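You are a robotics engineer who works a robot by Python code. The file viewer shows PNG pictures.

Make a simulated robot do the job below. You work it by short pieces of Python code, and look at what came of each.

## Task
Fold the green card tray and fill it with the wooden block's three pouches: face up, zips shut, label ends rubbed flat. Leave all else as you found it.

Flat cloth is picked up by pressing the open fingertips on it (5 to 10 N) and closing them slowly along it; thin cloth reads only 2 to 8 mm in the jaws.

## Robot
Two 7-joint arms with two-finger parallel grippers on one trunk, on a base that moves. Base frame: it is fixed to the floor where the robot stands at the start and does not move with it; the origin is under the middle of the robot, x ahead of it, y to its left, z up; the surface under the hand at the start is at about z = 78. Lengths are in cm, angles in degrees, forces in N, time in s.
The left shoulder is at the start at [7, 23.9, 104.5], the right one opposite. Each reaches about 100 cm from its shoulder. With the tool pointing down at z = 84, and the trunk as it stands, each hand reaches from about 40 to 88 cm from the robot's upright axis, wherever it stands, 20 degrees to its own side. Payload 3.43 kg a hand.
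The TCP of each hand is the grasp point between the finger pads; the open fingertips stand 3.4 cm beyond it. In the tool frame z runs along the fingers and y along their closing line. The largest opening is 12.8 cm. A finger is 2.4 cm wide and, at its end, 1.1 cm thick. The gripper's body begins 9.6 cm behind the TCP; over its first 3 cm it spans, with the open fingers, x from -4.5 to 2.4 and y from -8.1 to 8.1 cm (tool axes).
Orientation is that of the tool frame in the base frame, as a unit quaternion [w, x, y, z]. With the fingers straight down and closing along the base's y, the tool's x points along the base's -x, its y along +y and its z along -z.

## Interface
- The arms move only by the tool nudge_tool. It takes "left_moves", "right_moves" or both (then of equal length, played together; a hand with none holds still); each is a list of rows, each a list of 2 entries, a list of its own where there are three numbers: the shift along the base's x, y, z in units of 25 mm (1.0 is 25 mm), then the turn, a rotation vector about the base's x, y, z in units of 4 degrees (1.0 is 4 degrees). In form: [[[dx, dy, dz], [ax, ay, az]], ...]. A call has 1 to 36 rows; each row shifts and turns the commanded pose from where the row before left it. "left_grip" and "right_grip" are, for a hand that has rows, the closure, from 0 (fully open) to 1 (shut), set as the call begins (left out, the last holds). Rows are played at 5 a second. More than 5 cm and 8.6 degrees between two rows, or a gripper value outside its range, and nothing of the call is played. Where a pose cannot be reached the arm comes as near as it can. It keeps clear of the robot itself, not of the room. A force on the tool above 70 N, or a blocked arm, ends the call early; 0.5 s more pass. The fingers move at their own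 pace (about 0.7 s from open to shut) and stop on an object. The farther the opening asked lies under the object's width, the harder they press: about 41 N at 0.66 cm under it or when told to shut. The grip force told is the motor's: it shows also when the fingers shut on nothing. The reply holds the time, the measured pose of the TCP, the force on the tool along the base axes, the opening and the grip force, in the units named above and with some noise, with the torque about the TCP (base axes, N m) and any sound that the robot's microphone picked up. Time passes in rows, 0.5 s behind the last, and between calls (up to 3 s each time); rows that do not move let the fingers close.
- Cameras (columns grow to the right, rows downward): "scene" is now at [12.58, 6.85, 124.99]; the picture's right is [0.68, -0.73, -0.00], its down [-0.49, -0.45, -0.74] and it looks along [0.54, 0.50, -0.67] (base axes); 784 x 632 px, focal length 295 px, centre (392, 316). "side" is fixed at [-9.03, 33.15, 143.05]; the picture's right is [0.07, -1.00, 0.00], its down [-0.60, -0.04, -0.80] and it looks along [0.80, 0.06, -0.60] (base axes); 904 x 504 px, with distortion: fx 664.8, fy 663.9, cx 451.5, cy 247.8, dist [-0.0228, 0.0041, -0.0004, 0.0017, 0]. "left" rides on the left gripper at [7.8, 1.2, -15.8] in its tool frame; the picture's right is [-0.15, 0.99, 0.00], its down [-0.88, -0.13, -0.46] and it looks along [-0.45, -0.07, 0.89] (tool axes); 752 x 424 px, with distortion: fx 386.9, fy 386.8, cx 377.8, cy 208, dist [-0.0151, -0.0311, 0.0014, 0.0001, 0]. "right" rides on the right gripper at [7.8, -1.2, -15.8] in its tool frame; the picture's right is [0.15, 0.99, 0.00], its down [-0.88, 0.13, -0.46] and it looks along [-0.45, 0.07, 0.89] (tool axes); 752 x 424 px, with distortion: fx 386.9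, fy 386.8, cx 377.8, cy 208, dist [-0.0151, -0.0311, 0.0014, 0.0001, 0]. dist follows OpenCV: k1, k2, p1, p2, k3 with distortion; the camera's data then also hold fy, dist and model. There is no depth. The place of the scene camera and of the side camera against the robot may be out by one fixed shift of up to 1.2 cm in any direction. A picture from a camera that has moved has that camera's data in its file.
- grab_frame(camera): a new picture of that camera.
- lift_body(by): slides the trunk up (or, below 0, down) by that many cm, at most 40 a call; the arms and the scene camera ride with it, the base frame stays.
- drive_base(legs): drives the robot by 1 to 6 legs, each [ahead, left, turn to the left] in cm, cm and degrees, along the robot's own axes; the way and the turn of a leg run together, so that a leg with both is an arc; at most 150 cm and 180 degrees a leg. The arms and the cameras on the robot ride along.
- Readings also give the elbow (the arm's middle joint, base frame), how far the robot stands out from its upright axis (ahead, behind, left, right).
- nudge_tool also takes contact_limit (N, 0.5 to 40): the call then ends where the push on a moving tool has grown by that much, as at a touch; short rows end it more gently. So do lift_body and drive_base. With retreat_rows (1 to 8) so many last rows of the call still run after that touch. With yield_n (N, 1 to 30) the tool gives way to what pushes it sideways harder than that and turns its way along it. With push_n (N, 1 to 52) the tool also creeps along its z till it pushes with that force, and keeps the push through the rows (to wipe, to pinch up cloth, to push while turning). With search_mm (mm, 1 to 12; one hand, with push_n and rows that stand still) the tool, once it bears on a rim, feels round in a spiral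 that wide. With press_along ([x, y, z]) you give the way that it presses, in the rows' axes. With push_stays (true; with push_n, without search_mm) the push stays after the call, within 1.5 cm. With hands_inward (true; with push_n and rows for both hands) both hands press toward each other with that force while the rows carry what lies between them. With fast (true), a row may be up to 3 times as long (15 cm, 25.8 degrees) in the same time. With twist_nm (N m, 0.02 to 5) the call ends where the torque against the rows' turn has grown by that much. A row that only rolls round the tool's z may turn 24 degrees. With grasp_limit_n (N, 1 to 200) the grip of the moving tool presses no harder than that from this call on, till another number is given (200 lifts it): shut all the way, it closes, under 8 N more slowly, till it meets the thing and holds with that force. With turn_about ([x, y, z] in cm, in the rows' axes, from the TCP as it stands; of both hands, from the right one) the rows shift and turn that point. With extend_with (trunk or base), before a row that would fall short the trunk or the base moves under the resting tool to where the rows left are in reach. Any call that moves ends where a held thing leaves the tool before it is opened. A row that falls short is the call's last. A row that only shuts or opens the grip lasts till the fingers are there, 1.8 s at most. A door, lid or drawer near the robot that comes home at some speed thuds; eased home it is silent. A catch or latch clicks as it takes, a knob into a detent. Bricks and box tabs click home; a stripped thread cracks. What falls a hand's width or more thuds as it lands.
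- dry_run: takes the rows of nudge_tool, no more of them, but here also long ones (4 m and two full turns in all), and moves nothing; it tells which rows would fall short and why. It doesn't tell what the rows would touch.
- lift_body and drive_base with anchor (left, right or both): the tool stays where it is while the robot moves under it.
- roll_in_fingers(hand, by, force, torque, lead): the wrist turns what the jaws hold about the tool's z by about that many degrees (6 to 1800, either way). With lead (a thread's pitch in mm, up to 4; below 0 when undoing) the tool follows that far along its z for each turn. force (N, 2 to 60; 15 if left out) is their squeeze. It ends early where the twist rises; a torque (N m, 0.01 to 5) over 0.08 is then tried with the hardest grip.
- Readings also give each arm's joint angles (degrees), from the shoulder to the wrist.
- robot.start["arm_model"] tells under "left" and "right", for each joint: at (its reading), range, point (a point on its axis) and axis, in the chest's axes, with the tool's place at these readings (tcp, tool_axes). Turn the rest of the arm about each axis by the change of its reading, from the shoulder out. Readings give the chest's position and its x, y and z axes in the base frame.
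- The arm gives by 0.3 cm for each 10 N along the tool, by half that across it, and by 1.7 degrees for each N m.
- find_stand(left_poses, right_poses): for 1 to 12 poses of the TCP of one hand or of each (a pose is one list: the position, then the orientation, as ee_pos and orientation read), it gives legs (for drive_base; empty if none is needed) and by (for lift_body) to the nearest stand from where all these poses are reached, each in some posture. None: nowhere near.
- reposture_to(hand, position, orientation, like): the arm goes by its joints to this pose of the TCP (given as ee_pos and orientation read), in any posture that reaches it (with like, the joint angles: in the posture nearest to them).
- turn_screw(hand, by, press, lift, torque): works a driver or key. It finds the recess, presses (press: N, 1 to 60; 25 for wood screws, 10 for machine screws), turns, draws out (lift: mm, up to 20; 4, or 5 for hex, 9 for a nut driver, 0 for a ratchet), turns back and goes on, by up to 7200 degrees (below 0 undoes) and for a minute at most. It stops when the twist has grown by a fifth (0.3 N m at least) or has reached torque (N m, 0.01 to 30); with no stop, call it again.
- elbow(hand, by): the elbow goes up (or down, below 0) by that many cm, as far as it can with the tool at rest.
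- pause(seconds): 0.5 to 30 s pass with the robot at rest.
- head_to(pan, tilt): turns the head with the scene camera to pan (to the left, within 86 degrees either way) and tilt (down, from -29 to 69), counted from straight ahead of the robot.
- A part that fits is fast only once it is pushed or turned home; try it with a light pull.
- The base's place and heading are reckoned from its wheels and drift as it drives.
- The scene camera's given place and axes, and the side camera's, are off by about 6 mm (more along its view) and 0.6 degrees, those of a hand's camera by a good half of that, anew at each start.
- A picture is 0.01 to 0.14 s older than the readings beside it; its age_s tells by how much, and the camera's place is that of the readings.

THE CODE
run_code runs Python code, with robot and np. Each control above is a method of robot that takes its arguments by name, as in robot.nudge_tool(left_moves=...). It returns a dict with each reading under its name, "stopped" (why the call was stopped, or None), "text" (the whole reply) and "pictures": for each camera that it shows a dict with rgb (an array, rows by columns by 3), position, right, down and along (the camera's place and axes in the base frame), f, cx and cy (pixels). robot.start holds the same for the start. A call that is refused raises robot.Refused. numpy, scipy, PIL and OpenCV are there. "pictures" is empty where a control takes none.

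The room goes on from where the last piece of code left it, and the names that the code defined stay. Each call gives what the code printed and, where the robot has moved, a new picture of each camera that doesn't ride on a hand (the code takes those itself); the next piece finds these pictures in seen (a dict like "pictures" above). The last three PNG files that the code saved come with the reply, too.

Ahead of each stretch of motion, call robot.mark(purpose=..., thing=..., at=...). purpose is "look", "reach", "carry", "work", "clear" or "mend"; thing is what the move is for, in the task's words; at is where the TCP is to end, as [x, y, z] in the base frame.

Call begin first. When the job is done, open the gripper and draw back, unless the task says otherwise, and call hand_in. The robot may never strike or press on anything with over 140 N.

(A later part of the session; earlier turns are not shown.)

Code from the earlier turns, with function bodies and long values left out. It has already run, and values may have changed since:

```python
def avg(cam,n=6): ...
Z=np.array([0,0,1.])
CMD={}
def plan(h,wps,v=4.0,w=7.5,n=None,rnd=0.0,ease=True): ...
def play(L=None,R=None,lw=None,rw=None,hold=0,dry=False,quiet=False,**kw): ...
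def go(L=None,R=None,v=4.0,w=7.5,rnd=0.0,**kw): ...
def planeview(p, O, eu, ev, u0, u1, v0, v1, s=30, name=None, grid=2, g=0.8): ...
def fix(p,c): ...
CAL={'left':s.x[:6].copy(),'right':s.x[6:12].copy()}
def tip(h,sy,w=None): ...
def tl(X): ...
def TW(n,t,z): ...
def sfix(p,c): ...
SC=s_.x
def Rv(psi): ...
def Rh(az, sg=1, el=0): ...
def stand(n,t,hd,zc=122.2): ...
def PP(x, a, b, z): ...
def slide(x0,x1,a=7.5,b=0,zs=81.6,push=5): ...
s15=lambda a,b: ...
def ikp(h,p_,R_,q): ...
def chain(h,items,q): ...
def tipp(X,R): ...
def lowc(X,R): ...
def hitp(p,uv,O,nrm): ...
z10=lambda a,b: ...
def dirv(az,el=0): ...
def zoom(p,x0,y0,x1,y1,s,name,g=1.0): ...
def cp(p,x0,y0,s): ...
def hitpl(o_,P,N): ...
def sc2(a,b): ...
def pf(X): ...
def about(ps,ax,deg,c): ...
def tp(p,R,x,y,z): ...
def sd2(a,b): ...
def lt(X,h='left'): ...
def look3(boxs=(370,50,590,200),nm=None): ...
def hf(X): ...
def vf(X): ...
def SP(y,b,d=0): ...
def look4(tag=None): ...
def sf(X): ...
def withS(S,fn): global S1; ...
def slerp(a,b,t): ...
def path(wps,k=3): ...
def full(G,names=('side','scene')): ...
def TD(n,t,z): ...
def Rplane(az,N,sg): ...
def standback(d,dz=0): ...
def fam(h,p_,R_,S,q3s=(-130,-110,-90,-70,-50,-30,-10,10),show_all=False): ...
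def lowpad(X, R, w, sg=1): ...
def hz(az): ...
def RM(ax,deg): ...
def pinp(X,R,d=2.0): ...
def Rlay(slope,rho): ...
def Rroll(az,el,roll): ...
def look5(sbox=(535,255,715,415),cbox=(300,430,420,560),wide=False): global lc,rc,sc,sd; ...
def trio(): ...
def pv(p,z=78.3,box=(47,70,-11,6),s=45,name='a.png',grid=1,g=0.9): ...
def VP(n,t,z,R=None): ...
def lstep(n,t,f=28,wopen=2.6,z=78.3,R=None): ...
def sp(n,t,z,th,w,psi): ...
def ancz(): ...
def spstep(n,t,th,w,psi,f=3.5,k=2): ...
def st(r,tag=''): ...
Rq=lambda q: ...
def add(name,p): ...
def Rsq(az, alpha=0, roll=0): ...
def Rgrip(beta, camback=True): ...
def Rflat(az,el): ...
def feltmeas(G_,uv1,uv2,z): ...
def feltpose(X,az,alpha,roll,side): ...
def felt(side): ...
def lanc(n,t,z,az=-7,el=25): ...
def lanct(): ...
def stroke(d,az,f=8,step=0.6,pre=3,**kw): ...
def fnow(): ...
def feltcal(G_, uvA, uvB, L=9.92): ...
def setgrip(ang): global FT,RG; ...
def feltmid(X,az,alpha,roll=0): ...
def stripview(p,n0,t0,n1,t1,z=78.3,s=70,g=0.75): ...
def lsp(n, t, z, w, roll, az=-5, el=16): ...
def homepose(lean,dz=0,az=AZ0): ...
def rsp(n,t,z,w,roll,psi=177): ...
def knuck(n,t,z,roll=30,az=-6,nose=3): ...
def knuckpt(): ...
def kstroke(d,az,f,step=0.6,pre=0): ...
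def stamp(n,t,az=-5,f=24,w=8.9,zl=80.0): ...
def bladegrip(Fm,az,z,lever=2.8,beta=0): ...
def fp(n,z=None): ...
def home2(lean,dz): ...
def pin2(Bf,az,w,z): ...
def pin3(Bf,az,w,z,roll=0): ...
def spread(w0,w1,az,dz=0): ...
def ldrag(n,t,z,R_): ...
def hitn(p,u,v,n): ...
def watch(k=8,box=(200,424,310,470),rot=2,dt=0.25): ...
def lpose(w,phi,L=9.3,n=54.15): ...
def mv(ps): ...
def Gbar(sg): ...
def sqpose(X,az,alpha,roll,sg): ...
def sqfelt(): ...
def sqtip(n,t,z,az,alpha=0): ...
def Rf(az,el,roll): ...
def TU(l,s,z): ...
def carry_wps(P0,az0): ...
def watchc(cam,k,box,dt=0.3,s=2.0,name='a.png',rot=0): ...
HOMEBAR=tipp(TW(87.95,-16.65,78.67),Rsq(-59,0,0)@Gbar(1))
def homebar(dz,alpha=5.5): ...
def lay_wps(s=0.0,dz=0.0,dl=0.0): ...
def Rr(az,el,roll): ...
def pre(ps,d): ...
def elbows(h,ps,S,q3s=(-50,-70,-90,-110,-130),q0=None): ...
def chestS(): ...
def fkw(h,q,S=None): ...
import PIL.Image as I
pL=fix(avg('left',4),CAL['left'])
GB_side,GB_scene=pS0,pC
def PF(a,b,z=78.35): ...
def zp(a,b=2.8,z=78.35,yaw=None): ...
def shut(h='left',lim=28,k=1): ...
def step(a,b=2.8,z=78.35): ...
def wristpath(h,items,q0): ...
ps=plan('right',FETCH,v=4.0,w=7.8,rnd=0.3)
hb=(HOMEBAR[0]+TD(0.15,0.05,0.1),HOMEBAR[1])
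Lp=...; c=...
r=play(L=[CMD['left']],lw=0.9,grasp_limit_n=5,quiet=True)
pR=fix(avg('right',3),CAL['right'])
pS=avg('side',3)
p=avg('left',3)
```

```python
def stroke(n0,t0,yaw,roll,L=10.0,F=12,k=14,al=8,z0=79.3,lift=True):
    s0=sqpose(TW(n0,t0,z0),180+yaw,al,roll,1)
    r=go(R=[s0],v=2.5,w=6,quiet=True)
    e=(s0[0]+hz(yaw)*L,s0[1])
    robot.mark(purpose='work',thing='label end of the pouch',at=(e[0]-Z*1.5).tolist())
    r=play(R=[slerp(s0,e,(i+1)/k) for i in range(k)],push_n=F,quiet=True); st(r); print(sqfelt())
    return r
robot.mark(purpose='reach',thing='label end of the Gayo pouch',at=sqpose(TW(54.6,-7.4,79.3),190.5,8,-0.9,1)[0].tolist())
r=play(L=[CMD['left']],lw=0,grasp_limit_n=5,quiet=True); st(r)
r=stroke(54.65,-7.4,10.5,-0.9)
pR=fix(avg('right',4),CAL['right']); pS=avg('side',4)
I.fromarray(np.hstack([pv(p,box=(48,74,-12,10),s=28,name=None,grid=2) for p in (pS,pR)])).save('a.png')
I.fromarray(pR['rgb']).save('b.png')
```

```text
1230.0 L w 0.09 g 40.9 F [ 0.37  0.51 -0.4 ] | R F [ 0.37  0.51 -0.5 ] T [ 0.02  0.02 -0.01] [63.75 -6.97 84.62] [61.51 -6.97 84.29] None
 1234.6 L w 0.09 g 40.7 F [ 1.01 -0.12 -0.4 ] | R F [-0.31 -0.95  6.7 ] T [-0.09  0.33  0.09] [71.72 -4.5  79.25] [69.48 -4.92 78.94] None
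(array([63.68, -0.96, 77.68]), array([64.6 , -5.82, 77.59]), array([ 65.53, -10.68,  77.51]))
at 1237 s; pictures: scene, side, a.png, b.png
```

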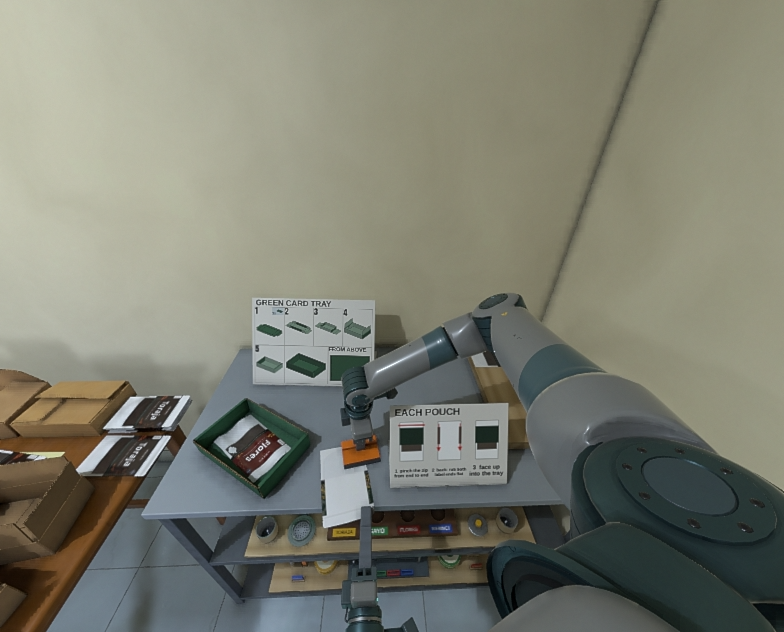

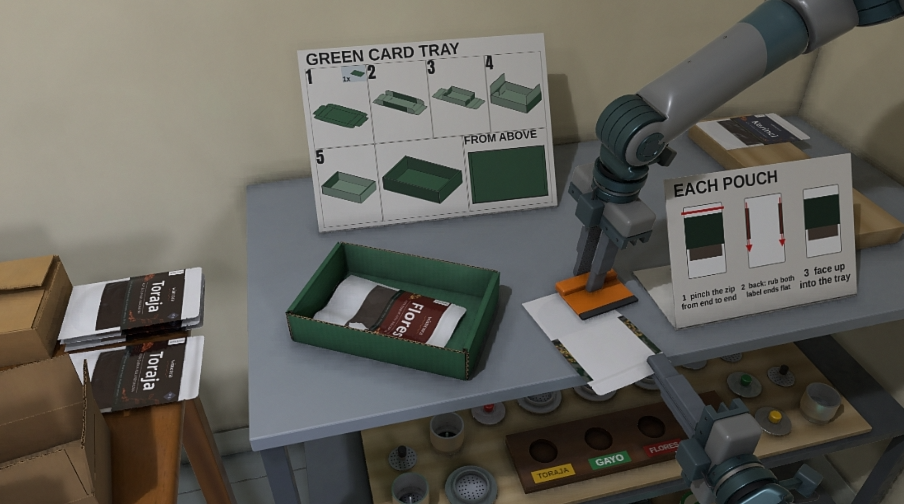

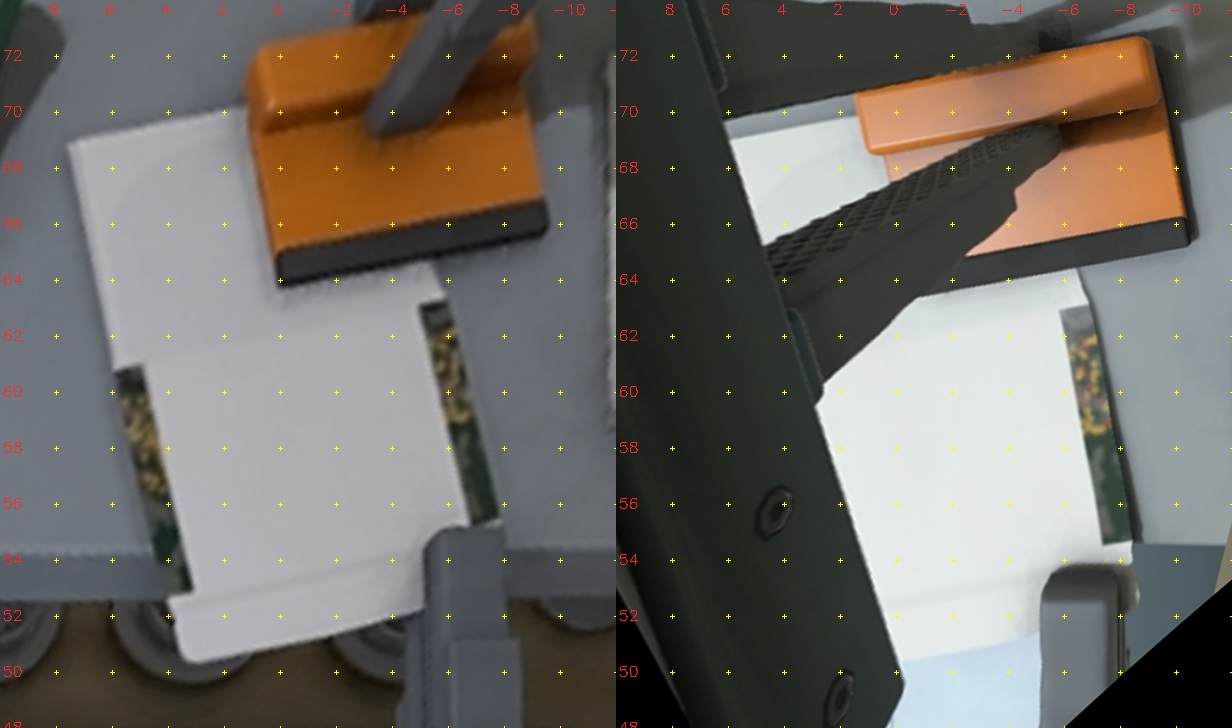

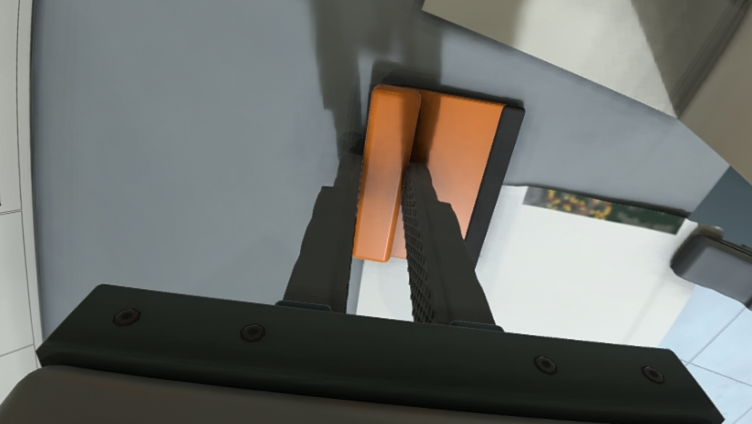

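```python
pA1=pR
up=sqpose(TW(63.8,-4.5,80.6),190.5,8,0,1)
robot.mark(purpose='clear',thing='label end of the Gayo pouch',at=up[0].tolist())
r=go(L=[CMD['left']],R=[up],v=2,lw=1.3,quiet=True); st(r)
pR=fix(avg('right',12),CAL['right']); pS=avg('side',12); pA2=pR
I.fromarray(np.hstack([pv(p,box=(48,74,-12,10),s=28,name=None,grid=2) for p in (pS,pR)])).save('a.png')
zoom(pR,480,130,720,260,6,'b.png',0.8)
ims=[(255*(p['rgb'][280:410,520:690]/255.)**0.8).astype(np.uint8) for p in (GB_side,pS)]
I.fromarray(np.hstack(ims)).resize((340*5,130*5),I.LANCZOS).save('c.png')
```

```text
1238.7 L w 1.29 g 0.0 F [-0.34 -0.73  1.1 ] | R F [-0.28 -0.22 -0.3 ] T [ 0.03  0.03 -0.03] [70.92 -3.15 82.16] [68.68 -3.55 81.82] None
at 1239 s; pictures: scene, side, a.png, b.png, c.png
```

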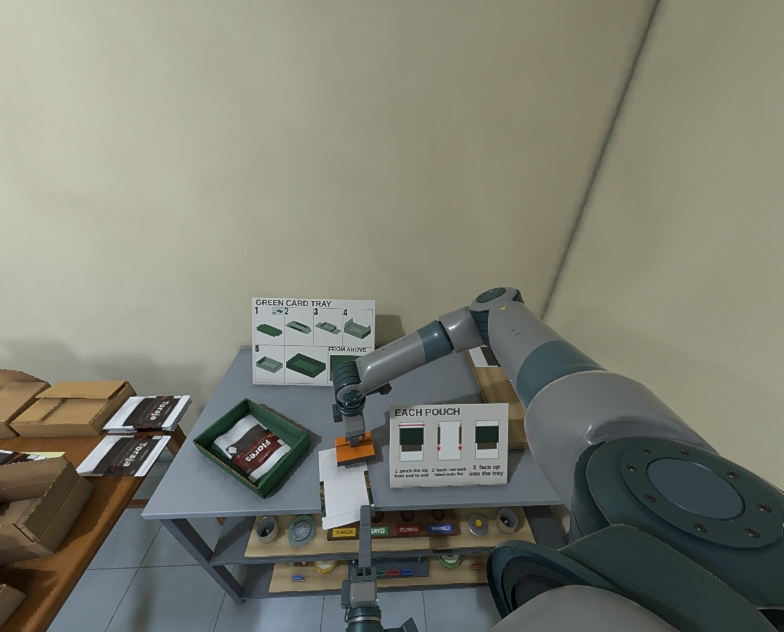

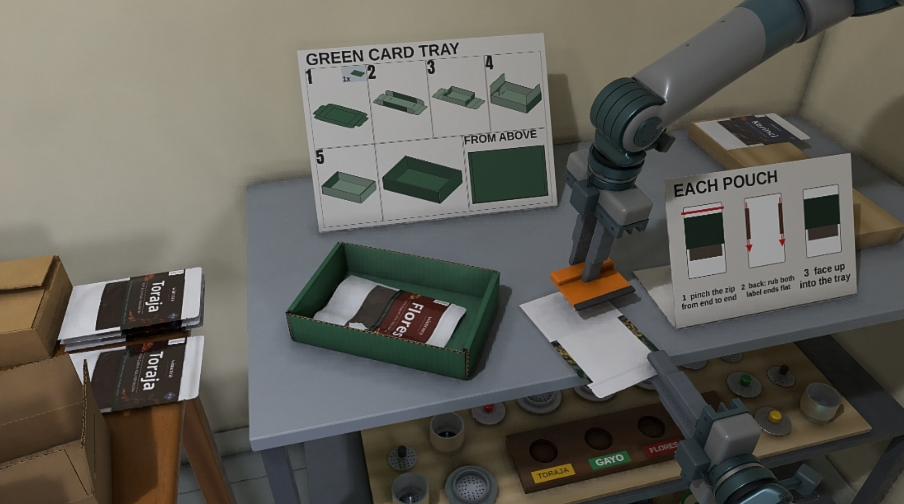

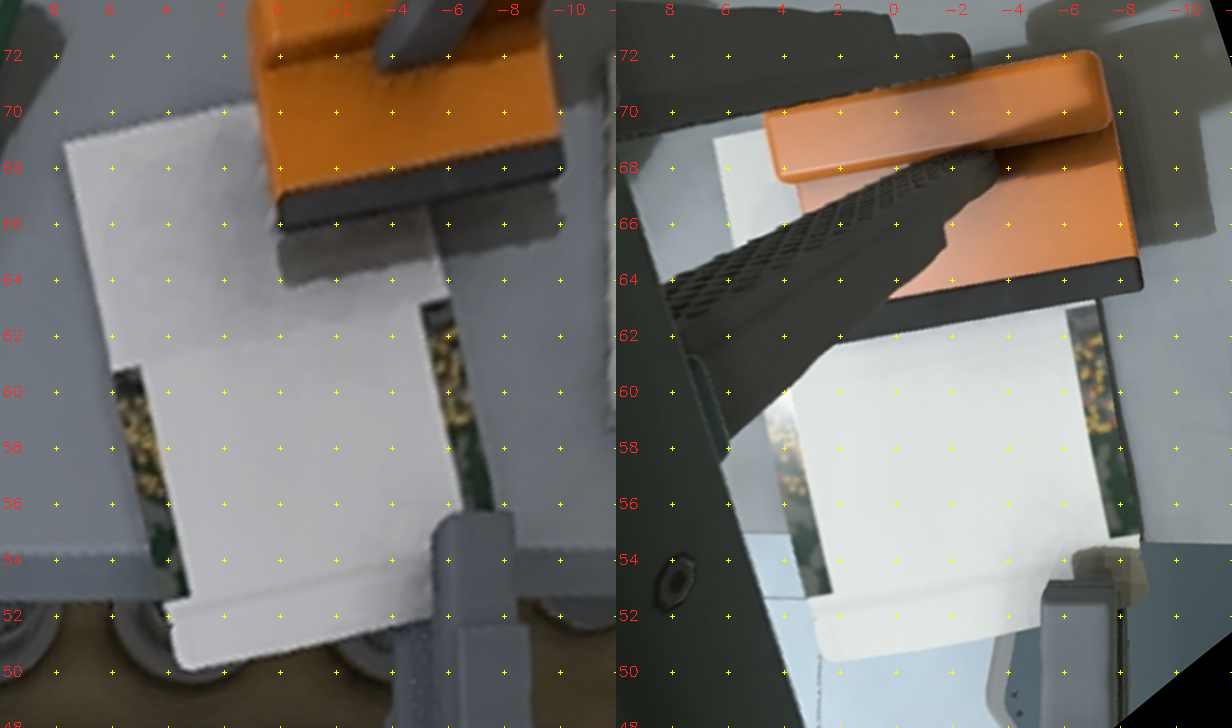

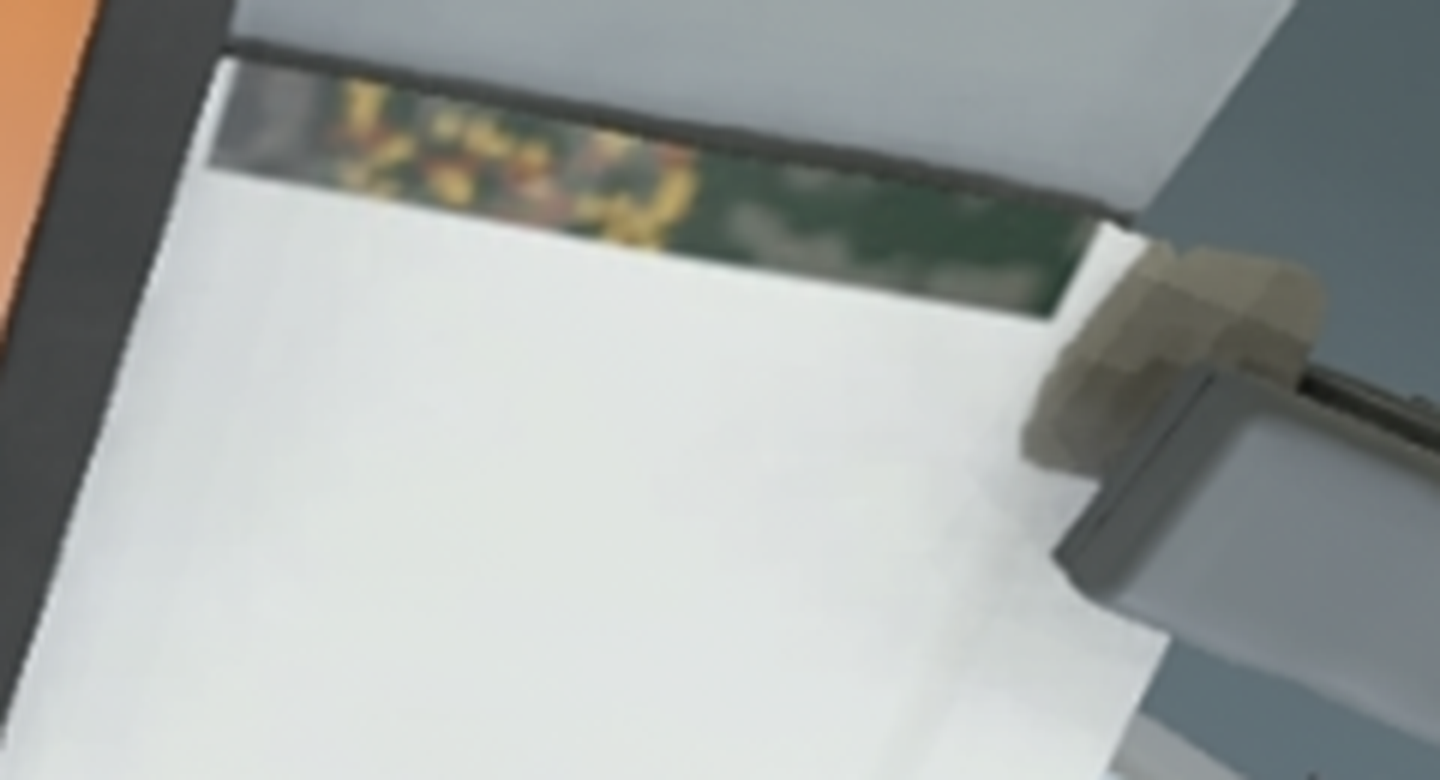

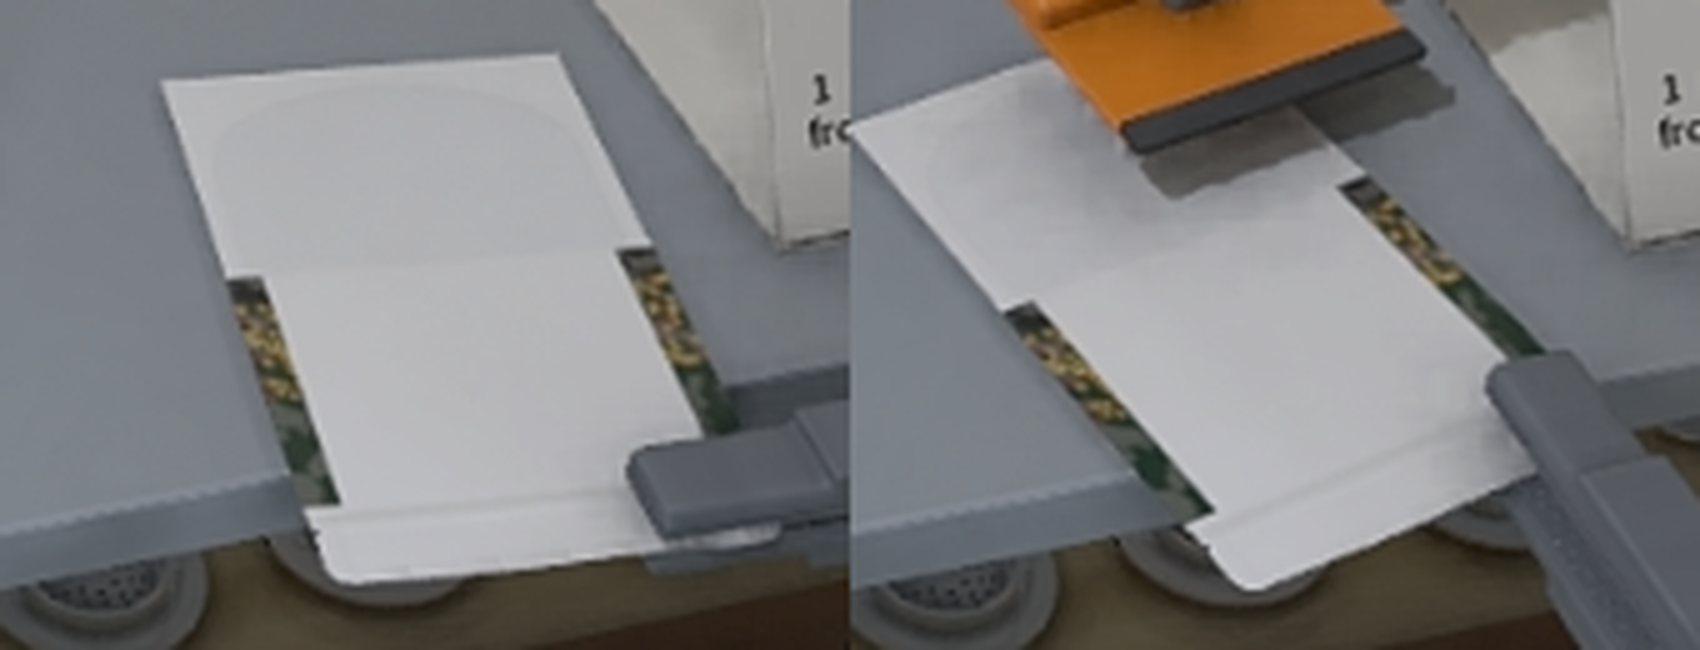

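```python
import linecache,re
fn=stroke.__code__.co_filename; print(fn, sqfelt.__code__.co_filename, play.__code__.co_filename)
pre_=re.sub(r'\d+','',fn)
cells=[k for k in linecache.cache if re.sub(r'\d+','',k)==pre_]
print(len(cells))
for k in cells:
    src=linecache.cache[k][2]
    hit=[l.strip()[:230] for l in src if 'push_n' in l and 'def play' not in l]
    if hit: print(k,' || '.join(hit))
```

```text
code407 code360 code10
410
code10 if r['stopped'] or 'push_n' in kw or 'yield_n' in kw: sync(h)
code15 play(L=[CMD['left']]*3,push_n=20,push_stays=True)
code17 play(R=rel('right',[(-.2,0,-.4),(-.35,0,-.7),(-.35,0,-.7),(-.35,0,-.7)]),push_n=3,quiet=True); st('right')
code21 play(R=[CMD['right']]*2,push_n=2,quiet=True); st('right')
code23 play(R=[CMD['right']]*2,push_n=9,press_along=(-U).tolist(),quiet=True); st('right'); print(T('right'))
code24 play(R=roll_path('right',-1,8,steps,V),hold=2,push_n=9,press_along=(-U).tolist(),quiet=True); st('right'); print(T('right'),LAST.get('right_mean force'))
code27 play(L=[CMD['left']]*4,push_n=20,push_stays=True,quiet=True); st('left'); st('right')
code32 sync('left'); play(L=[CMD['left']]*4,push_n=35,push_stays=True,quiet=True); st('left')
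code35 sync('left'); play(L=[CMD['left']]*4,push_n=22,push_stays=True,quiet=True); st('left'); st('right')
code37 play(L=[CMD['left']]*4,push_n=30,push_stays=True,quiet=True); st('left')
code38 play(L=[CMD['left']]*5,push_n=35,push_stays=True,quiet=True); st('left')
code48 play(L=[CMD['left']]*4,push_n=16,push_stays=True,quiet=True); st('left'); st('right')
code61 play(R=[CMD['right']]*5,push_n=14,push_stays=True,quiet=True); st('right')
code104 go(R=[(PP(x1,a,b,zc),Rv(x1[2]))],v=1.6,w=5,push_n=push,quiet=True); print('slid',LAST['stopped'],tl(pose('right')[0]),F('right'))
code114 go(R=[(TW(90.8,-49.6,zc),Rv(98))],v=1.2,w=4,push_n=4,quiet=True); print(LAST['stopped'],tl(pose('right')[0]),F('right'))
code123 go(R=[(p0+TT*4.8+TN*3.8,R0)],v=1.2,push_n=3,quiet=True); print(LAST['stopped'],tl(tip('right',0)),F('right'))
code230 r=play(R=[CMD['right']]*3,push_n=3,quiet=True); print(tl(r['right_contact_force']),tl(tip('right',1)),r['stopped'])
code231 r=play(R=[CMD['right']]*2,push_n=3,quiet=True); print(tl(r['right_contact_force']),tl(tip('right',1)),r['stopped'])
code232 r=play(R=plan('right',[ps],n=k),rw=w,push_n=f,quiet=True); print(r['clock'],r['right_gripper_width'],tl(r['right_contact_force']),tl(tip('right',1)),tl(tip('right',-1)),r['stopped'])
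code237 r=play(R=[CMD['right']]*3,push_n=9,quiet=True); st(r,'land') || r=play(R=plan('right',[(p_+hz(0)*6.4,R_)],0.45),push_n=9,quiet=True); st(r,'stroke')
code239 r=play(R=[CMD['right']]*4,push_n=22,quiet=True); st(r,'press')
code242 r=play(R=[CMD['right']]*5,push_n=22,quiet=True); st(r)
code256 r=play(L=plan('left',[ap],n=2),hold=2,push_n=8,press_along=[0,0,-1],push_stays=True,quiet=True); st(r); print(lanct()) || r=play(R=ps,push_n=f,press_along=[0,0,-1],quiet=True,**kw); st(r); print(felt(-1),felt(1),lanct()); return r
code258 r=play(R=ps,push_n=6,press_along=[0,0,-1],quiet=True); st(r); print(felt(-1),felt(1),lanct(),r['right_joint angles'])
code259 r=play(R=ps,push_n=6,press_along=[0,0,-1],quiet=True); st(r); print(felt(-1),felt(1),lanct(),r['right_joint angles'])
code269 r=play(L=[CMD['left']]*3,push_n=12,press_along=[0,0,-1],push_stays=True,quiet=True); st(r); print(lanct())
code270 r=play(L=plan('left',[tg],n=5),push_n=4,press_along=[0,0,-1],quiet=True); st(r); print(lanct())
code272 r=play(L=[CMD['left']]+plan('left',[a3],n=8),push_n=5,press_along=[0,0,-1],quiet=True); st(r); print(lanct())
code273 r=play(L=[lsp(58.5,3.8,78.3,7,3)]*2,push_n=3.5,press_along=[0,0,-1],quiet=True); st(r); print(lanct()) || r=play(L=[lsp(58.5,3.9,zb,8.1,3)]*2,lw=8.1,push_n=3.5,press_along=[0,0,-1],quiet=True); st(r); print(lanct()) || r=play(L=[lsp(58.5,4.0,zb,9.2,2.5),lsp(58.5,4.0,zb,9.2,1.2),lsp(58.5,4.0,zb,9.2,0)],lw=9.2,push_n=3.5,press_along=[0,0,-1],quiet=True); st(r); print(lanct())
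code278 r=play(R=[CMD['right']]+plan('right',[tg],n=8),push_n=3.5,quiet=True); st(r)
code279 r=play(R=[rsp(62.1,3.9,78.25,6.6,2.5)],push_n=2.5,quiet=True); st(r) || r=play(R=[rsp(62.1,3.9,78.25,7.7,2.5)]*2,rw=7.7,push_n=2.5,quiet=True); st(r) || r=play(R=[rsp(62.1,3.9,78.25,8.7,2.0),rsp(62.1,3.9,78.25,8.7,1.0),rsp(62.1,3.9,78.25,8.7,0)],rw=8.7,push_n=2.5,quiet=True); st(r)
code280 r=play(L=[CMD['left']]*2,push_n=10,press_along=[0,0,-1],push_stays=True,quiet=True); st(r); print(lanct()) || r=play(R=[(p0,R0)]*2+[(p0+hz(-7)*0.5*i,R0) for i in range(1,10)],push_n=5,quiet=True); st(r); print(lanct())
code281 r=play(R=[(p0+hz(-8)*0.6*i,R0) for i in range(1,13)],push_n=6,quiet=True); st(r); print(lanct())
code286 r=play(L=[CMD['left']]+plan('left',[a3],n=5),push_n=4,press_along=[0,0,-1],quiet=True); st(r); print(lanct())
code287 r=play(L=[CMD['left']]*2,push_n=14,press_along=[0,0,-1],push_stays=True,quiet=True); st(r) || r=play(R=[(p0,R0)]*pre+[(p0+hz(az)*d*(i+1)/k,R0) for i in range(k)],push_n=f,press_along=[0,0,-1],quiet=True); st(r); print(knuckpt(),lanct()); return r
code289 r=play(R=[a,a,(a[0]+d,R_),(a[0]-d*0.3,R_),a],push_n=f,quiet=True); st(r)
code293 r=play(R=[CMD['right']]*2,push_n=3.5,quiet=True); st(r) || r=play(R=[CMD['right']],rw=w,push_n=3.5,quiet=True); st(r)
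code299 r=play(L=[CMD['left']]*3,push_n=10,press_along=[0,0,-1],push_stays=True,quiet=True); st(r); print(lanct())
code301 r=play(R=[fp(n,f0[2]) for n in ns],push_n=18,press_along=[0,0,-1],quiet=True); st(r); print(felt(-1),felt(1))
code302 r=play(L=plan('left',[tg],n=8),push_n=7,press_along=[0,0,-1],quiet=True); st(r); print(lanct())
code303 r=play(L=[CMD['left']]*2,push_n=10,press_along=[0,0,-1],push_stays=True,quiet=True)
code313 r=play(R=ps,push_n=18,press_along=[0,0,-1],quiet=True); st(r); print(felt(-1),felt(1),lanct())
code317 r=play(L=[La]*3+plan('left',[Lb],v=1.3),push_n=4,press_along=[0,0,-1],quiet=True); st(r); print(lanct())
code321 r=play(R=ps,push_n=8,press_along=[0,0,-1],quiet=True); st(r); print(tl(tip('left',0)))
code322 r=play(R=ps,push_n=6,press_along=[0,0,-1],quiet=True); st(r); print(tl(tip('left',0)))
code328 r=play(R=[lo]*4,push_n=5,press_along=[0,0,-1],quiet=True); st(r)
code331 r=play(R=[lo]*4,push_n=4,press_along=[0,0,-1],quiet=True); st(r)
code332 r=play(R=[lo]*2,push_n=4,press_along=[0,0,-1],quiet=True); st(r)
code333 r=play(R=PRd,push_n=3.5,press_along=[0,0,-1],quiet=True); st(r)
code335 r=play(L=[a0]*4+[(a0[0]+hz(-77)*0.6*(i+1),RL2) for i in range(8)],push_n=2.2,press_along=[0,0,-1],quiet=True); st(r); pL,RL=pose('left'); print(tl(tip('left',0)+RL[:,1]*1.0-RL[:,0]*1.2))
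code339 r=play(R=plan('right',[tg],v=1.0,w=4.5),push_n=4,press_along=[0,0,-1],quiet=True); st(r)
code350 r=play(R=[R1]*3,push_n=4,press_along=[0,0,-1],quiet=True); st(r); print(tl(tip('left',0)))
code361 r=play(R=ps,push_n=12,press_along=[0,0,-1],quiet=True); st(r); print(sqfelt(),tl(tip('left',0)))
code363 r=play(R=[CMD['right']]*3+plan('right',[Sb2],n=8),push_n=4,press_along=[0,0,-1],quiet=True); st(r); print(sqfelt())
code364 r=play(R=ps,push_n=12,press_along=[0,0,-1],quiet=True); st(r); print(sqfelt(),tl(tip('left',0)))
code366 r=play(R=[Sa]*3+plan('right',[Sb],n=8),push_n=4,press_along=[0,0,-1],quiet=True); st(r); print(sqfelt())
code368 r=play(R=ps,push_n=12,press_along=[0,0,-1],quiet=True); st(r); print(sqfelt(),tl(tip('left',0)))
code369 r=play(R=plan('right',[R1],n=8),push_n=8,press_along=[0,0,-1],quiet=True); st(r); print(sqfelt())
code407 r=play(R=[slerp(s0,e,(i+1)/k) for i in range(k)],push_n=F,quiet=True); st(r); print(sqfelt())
at 1239 s; pictures: none, as the robot has not moved
```

```python
def rect(p,Bc,yaw,a0=-1,a1=13,b0=-1,b1=12.5,s=50,z=78.25):
    return planeview(p,TW(Bc[0],Bc[1],z),hz(yaw),hz(yaw+90),b0,b1,-a1,-a0,s=s,name=None,grid=0,g=1.0)
pS=avg('side',30); pC=sfix(avg('scene',20),SC)
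def cs(im,lo,hi): return np.clip((im.astype(float)-lo)/(hi-lo)*255,0,255).astype(np.uint8)
b_=rect(GB_side,(50.6,4.9),-7.3); a_=rect(pS,(49.95,3.7),11.5)
I.fromarray(np.vstack([np.hstack([cs(b_,0,200),cs(a_,0,200)]),np.hstack([cs(b_,140,200)[-260:],cs(a_,140,200)[-260:]])])).save('a.png')
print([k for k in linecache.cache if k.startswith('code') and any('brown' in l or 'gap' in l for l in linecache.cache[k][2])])
def prj(p,X):
    c=np.array(X)-p['position']; x,y,z=c@p['right'],c@p['down'],c@p['along']; return p['cx']+p['f']*x/z,p['cy']+p['f']*y/z
for X in (TW(91.9,-13.2,79),TW(83.5,-18.2,79),TW(95.4,-19.3,78.3)): u,v=prj(pL,X); print(((423-v)-240)*8,(u-350)*8)
```

```text
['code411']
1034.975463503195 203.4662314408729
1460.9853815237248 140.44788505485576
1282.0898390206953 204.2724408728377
at 1239 s; pictures: a.png
```

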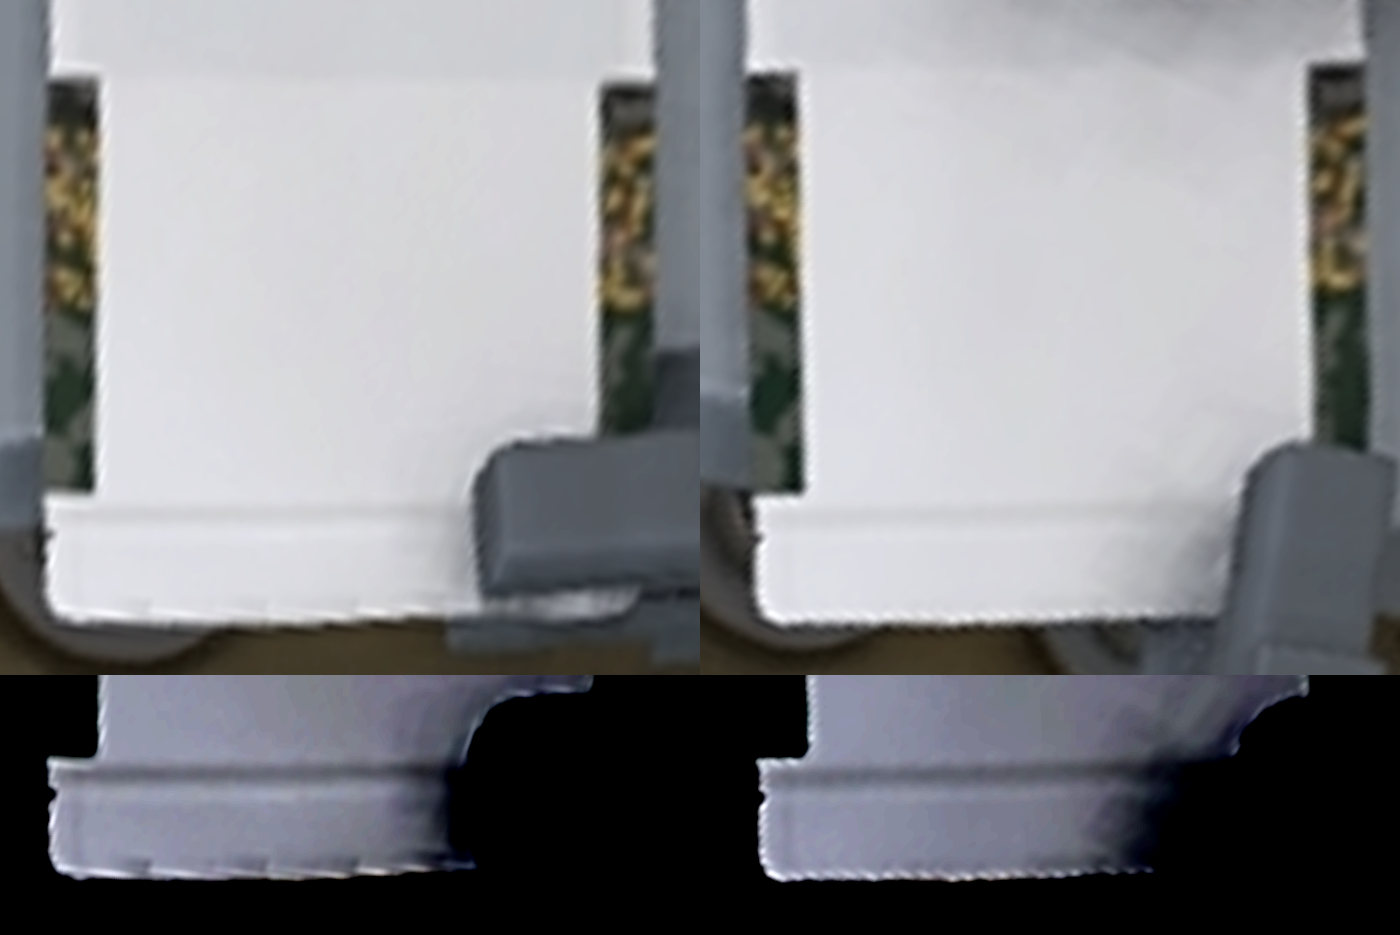

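```python
pR=fix(avg('right',20),CAL['right']); pl=fix(avg('left',20),CAL['left'])
zoom(pR,470,300,680,400,7,'a.png',1.0)
im=np.rot90(pl['rgb'],-1)[370:430,60:340]; I.fromarray((255*(im/255.)**0.6).astype(np.uint8)).resize((280*6,360),I.LANCZOS).save('b.png')
I.fromarray(rect(pR,(49.95,3.1),11.0,a0=-1,a1=13,b0=0,b1=12,s=80)).save('c.png')
```

```text
at 1239 s; pictures: a.png, b.png, c.png
```

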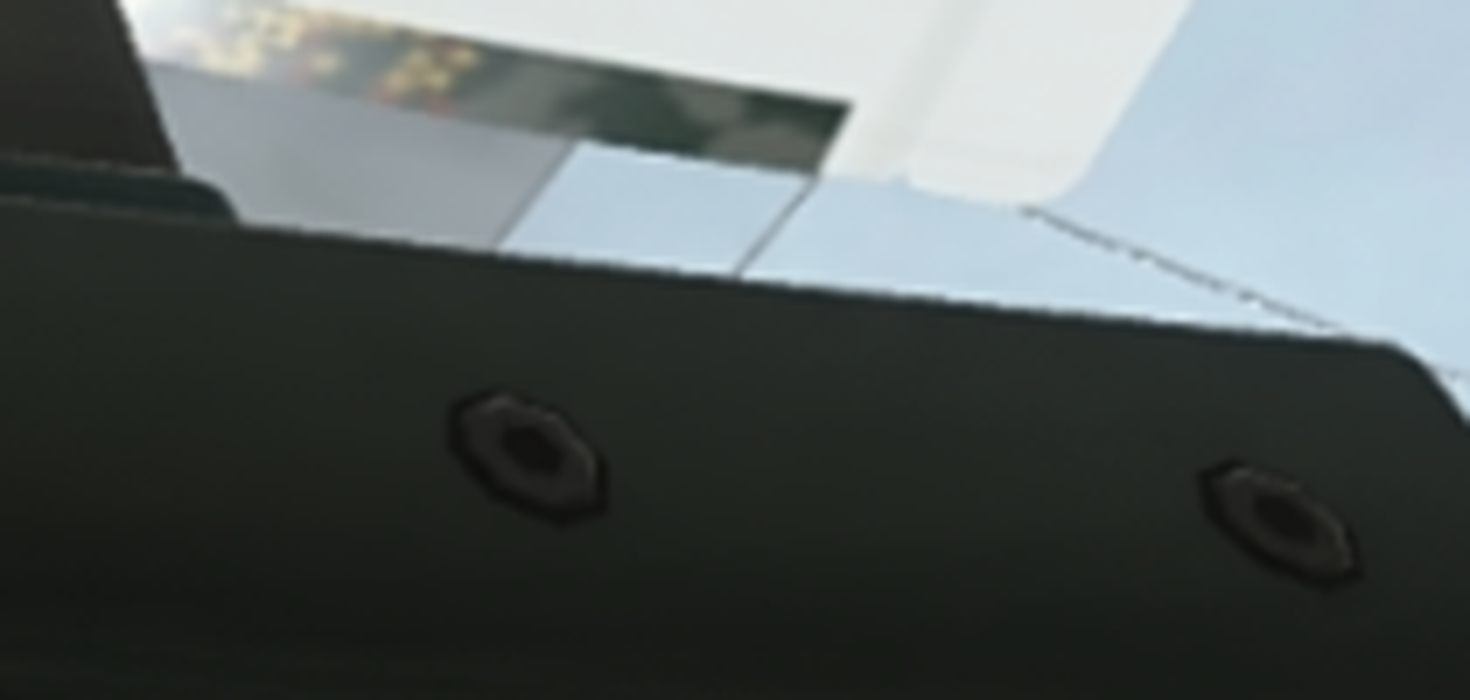

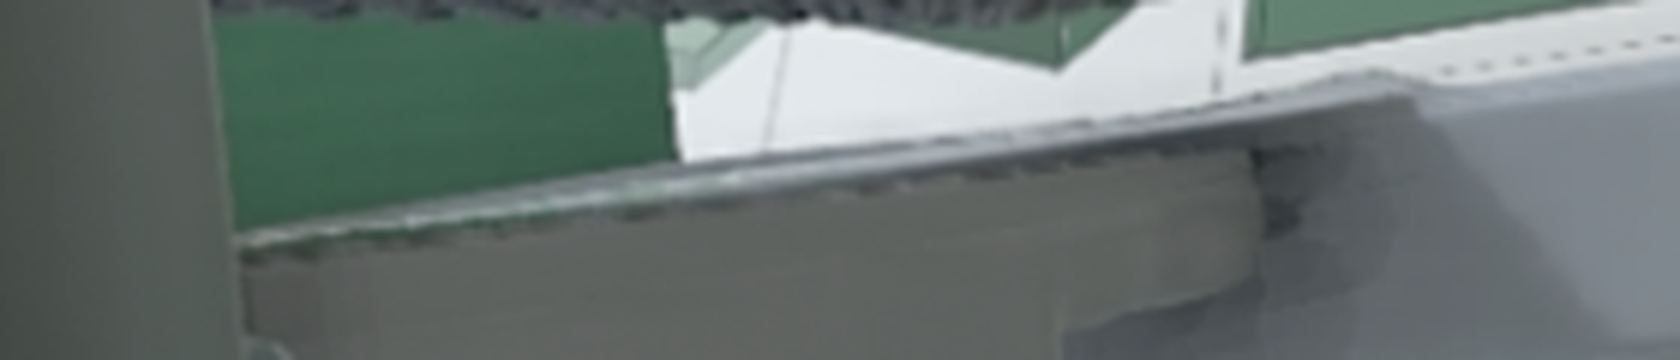

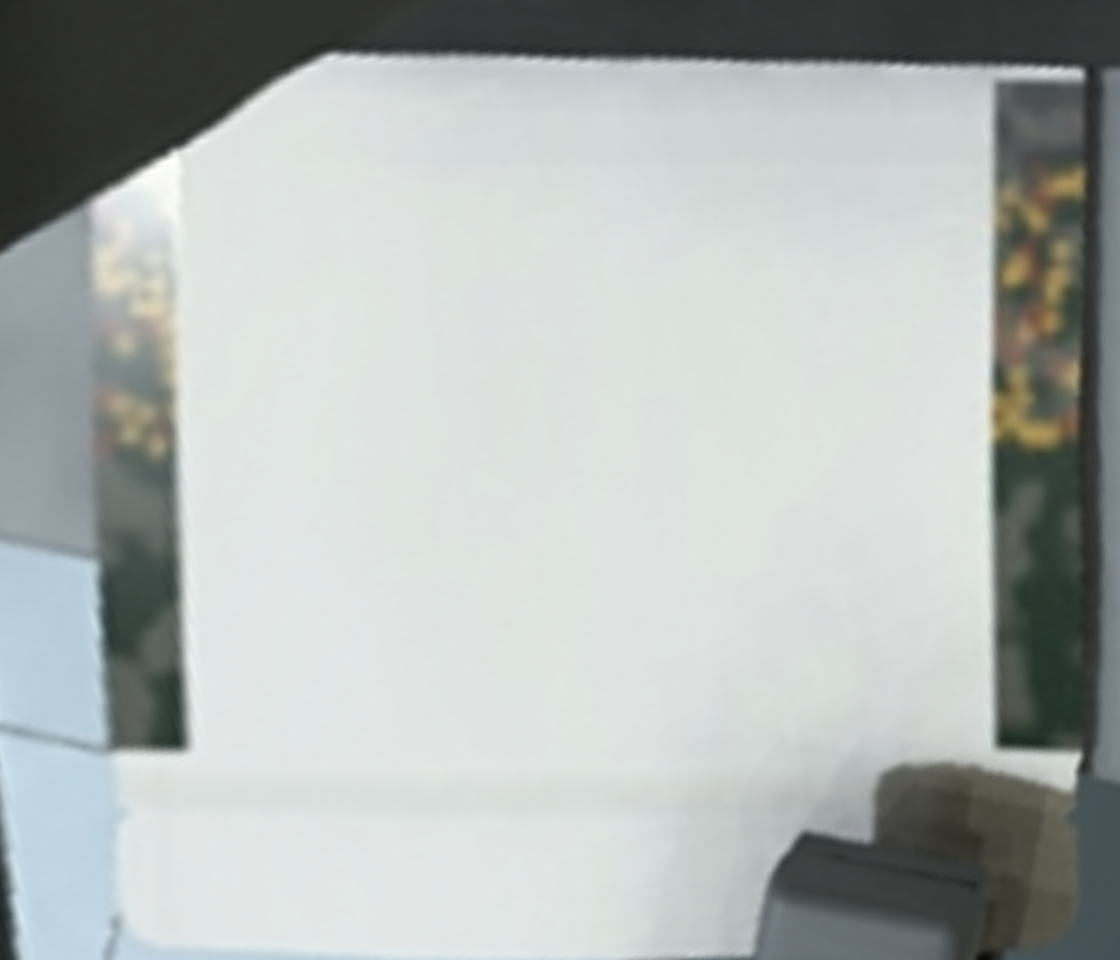

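```python
b_=rect(GB_side,(50.6,4.9),-7.3,s=70); a_=rect(pS,(49.95,3.7),11.5,s=70)
def col(im,x): return im[60:740,x-70:x+70]
out=np.hstack([col(b_,102),col(a_,105),col(b_,880),col(a_,890)])
I.fromarray(cs(out,10,120)).resize((out.shape[1]*2,int(out.shape[0]*1.5))).save('a.png')
for nm,im,x0,x1 in (('B before',b_,78,128),('B after',a_,80,132),('A before',b_,852,908),('A after',a_,865,918)):
    seg=im[100:680,x0:x1].astype(float); w=im[300:500,400:600].mean()
    print(nm,'white %.0f'%w,[int(seg[i:i+40,:,0].mean()) for i in range(0,580,40)])
```

```text
B before white 169 [74, 33, 69, 82, 96, 85, 51, 80, 51, 61, 38, 34, 54, 50, 45]
B after white 167 [52, 31, 69, 79, 95, 74, 45, 74, 44, 56, 29, 22, 44, 51, 48]
A before white 169 [86, 52, 68, 66, 82, 72, 76, 80, 45, 42, 37, 27, 34, 67, 67]
A after white 167 [40, 47, 67, 69, 71, 76, 72, 69, 38, 43, 37, 33, 34, 60, 66]
at 1239 s; pictures: a.png
```

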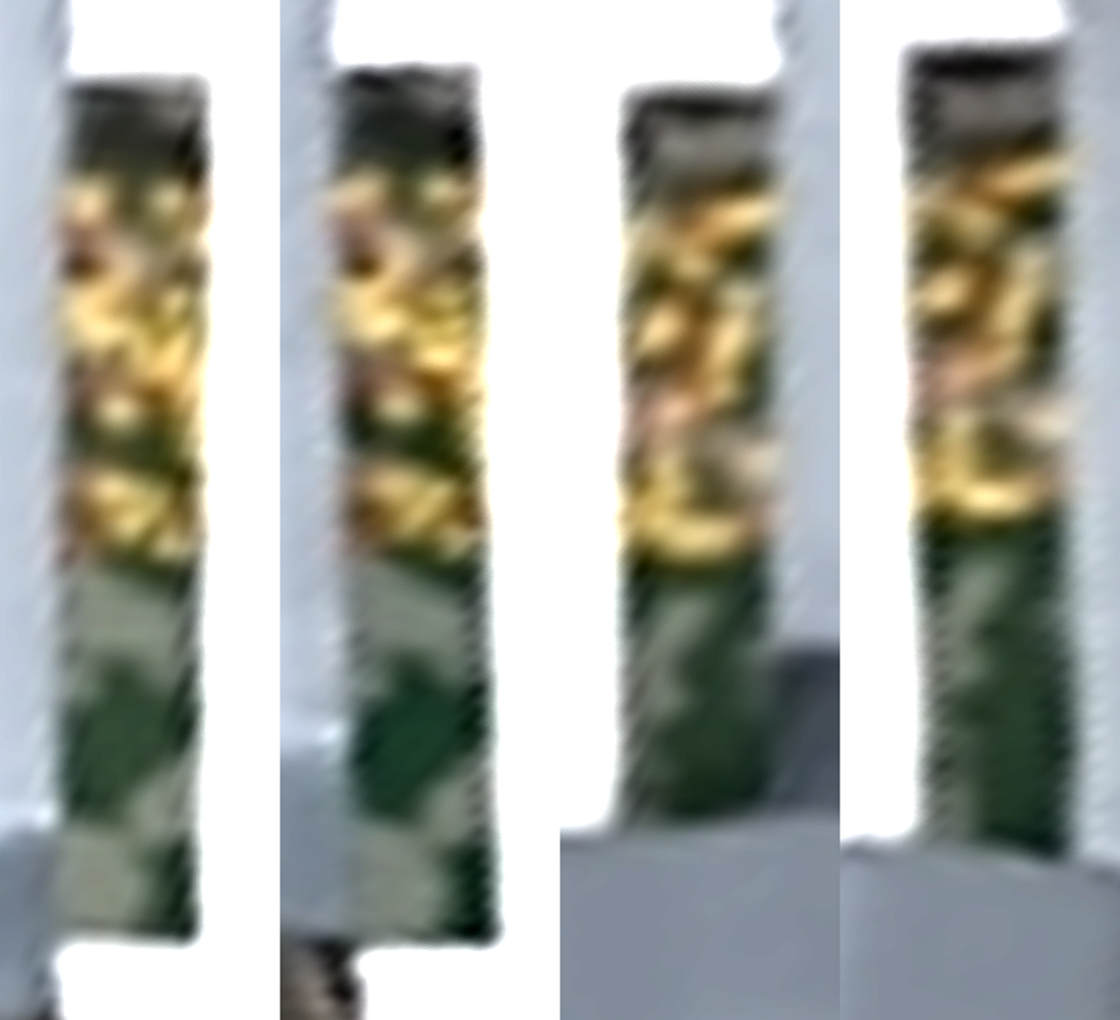

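```python
def stroke(n0,t0,yaw,roll,L=10.3,F=16,k=14,al=9,z0=78.5,pre=4,via=None,close=True):
    s0=sqpose(TW(n0,t0,z0),180+yaw,al,roll,1)
    robot.mark(purpose='reach',thing='label end of the pouch',at=s0[0].tolist())
    Rp=plan('right',(via or [])+[(s0[0]+Z*1.3+hz(yaw)*0.5,s0[1]),s0],v=2.5,w=6,rnd=0.3)
    r=play(R=Rp,quiet=True); st(r,'at'); print(sqfelt())
    if close: r=play(L=[CMD['left']],lw=0,grasp_limit_n=12,quiet=True); st(r,'hold')
    s0=CMD['right']; e=(s0[0]+hz(yaw)*L,s0[1])
    robot.mark(purpose='work',thing='label end of the pouch',at=(e[0]-Z*0.8).tolist())
    r=play(R=[s0]*pre+[slerp(s0,e,(i+1)/k) for i in range(k)],push_n=F,press_along=[0,0,-1],quiet=True); st(r,'rub'); print(sqfelt())
    c=CMD['right']; robot.mark(purpose='clear',thing='label end of the pouch',at=(c[0]+Z*2.6).tolist())
    r2=play(L=[CMD['left']],R=[(c[0]+Z*1.3,c[1]),(c[0]+Z*2.6,c[1])],lw=1.4,quiet=True); st(r2,'up')
    return r
r=stroke(54.45,-7.85,10.5,-1.2)
pR=fix(avg('right',6),CAL['right']); pS=avg('side',6)
I.fromarray(np.hstack([pv(p,box=(48,74,-12,10),s=28,name=None,grid=2) for p in (pS,pR)])).save('a.png')
zoom(pR,480,130,720,260,6,'b.png',0.8)
```

```text
at 1240.4 L w 1.28 g 0.1 F [-1.54 -0.87 -1.  ] | R F [ 2.22 -0.29  0.1 ] T [-0.05 -0.05  0.01] [61.57 -6.51 80.01] [59.33 -6.9  79.64] None
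(array([53.6 , -2.88, 78.29]), array([54.48, -7.75, 78.18]), array([ 55.36, -12.62,  78.07]))
hold 1241.2 L w 0.11 g 41.4 F [-1.61 -0.11  1.1 ] | R F [ 1.05 -0.34 -1.7 ] T [ 0.02 -0.11  0.  ] [61.43 -6.49 80.02] [59.19 -6.88 79.64] None
rub 1245.5 L w 0.13 g 13.8 F [0.5  0.26 0.1 ] | R F [-4.24 -2.42 19.8 ] T [-0.24  1.01  0.04] [71.27 -4.44 79.05] [69.   -4.84 78.75] None
(array([63.23, -0.83, 77.58]), array([64.12, -5.69, 77.44]), array([ 65.  , -10.56,  77.31]))
up 1247.2 L w 1.37 g 0.0 F [-0.26  0.19  0.5 ] | R F [ 0.7  -0.43 -0.1 ] T [0.02 0.   0.  ] [71.65 -4.57 81.21] [69.4  -4.96 80.82] None
at 1247 s; pictures: scene, side, a.png, b.png
```

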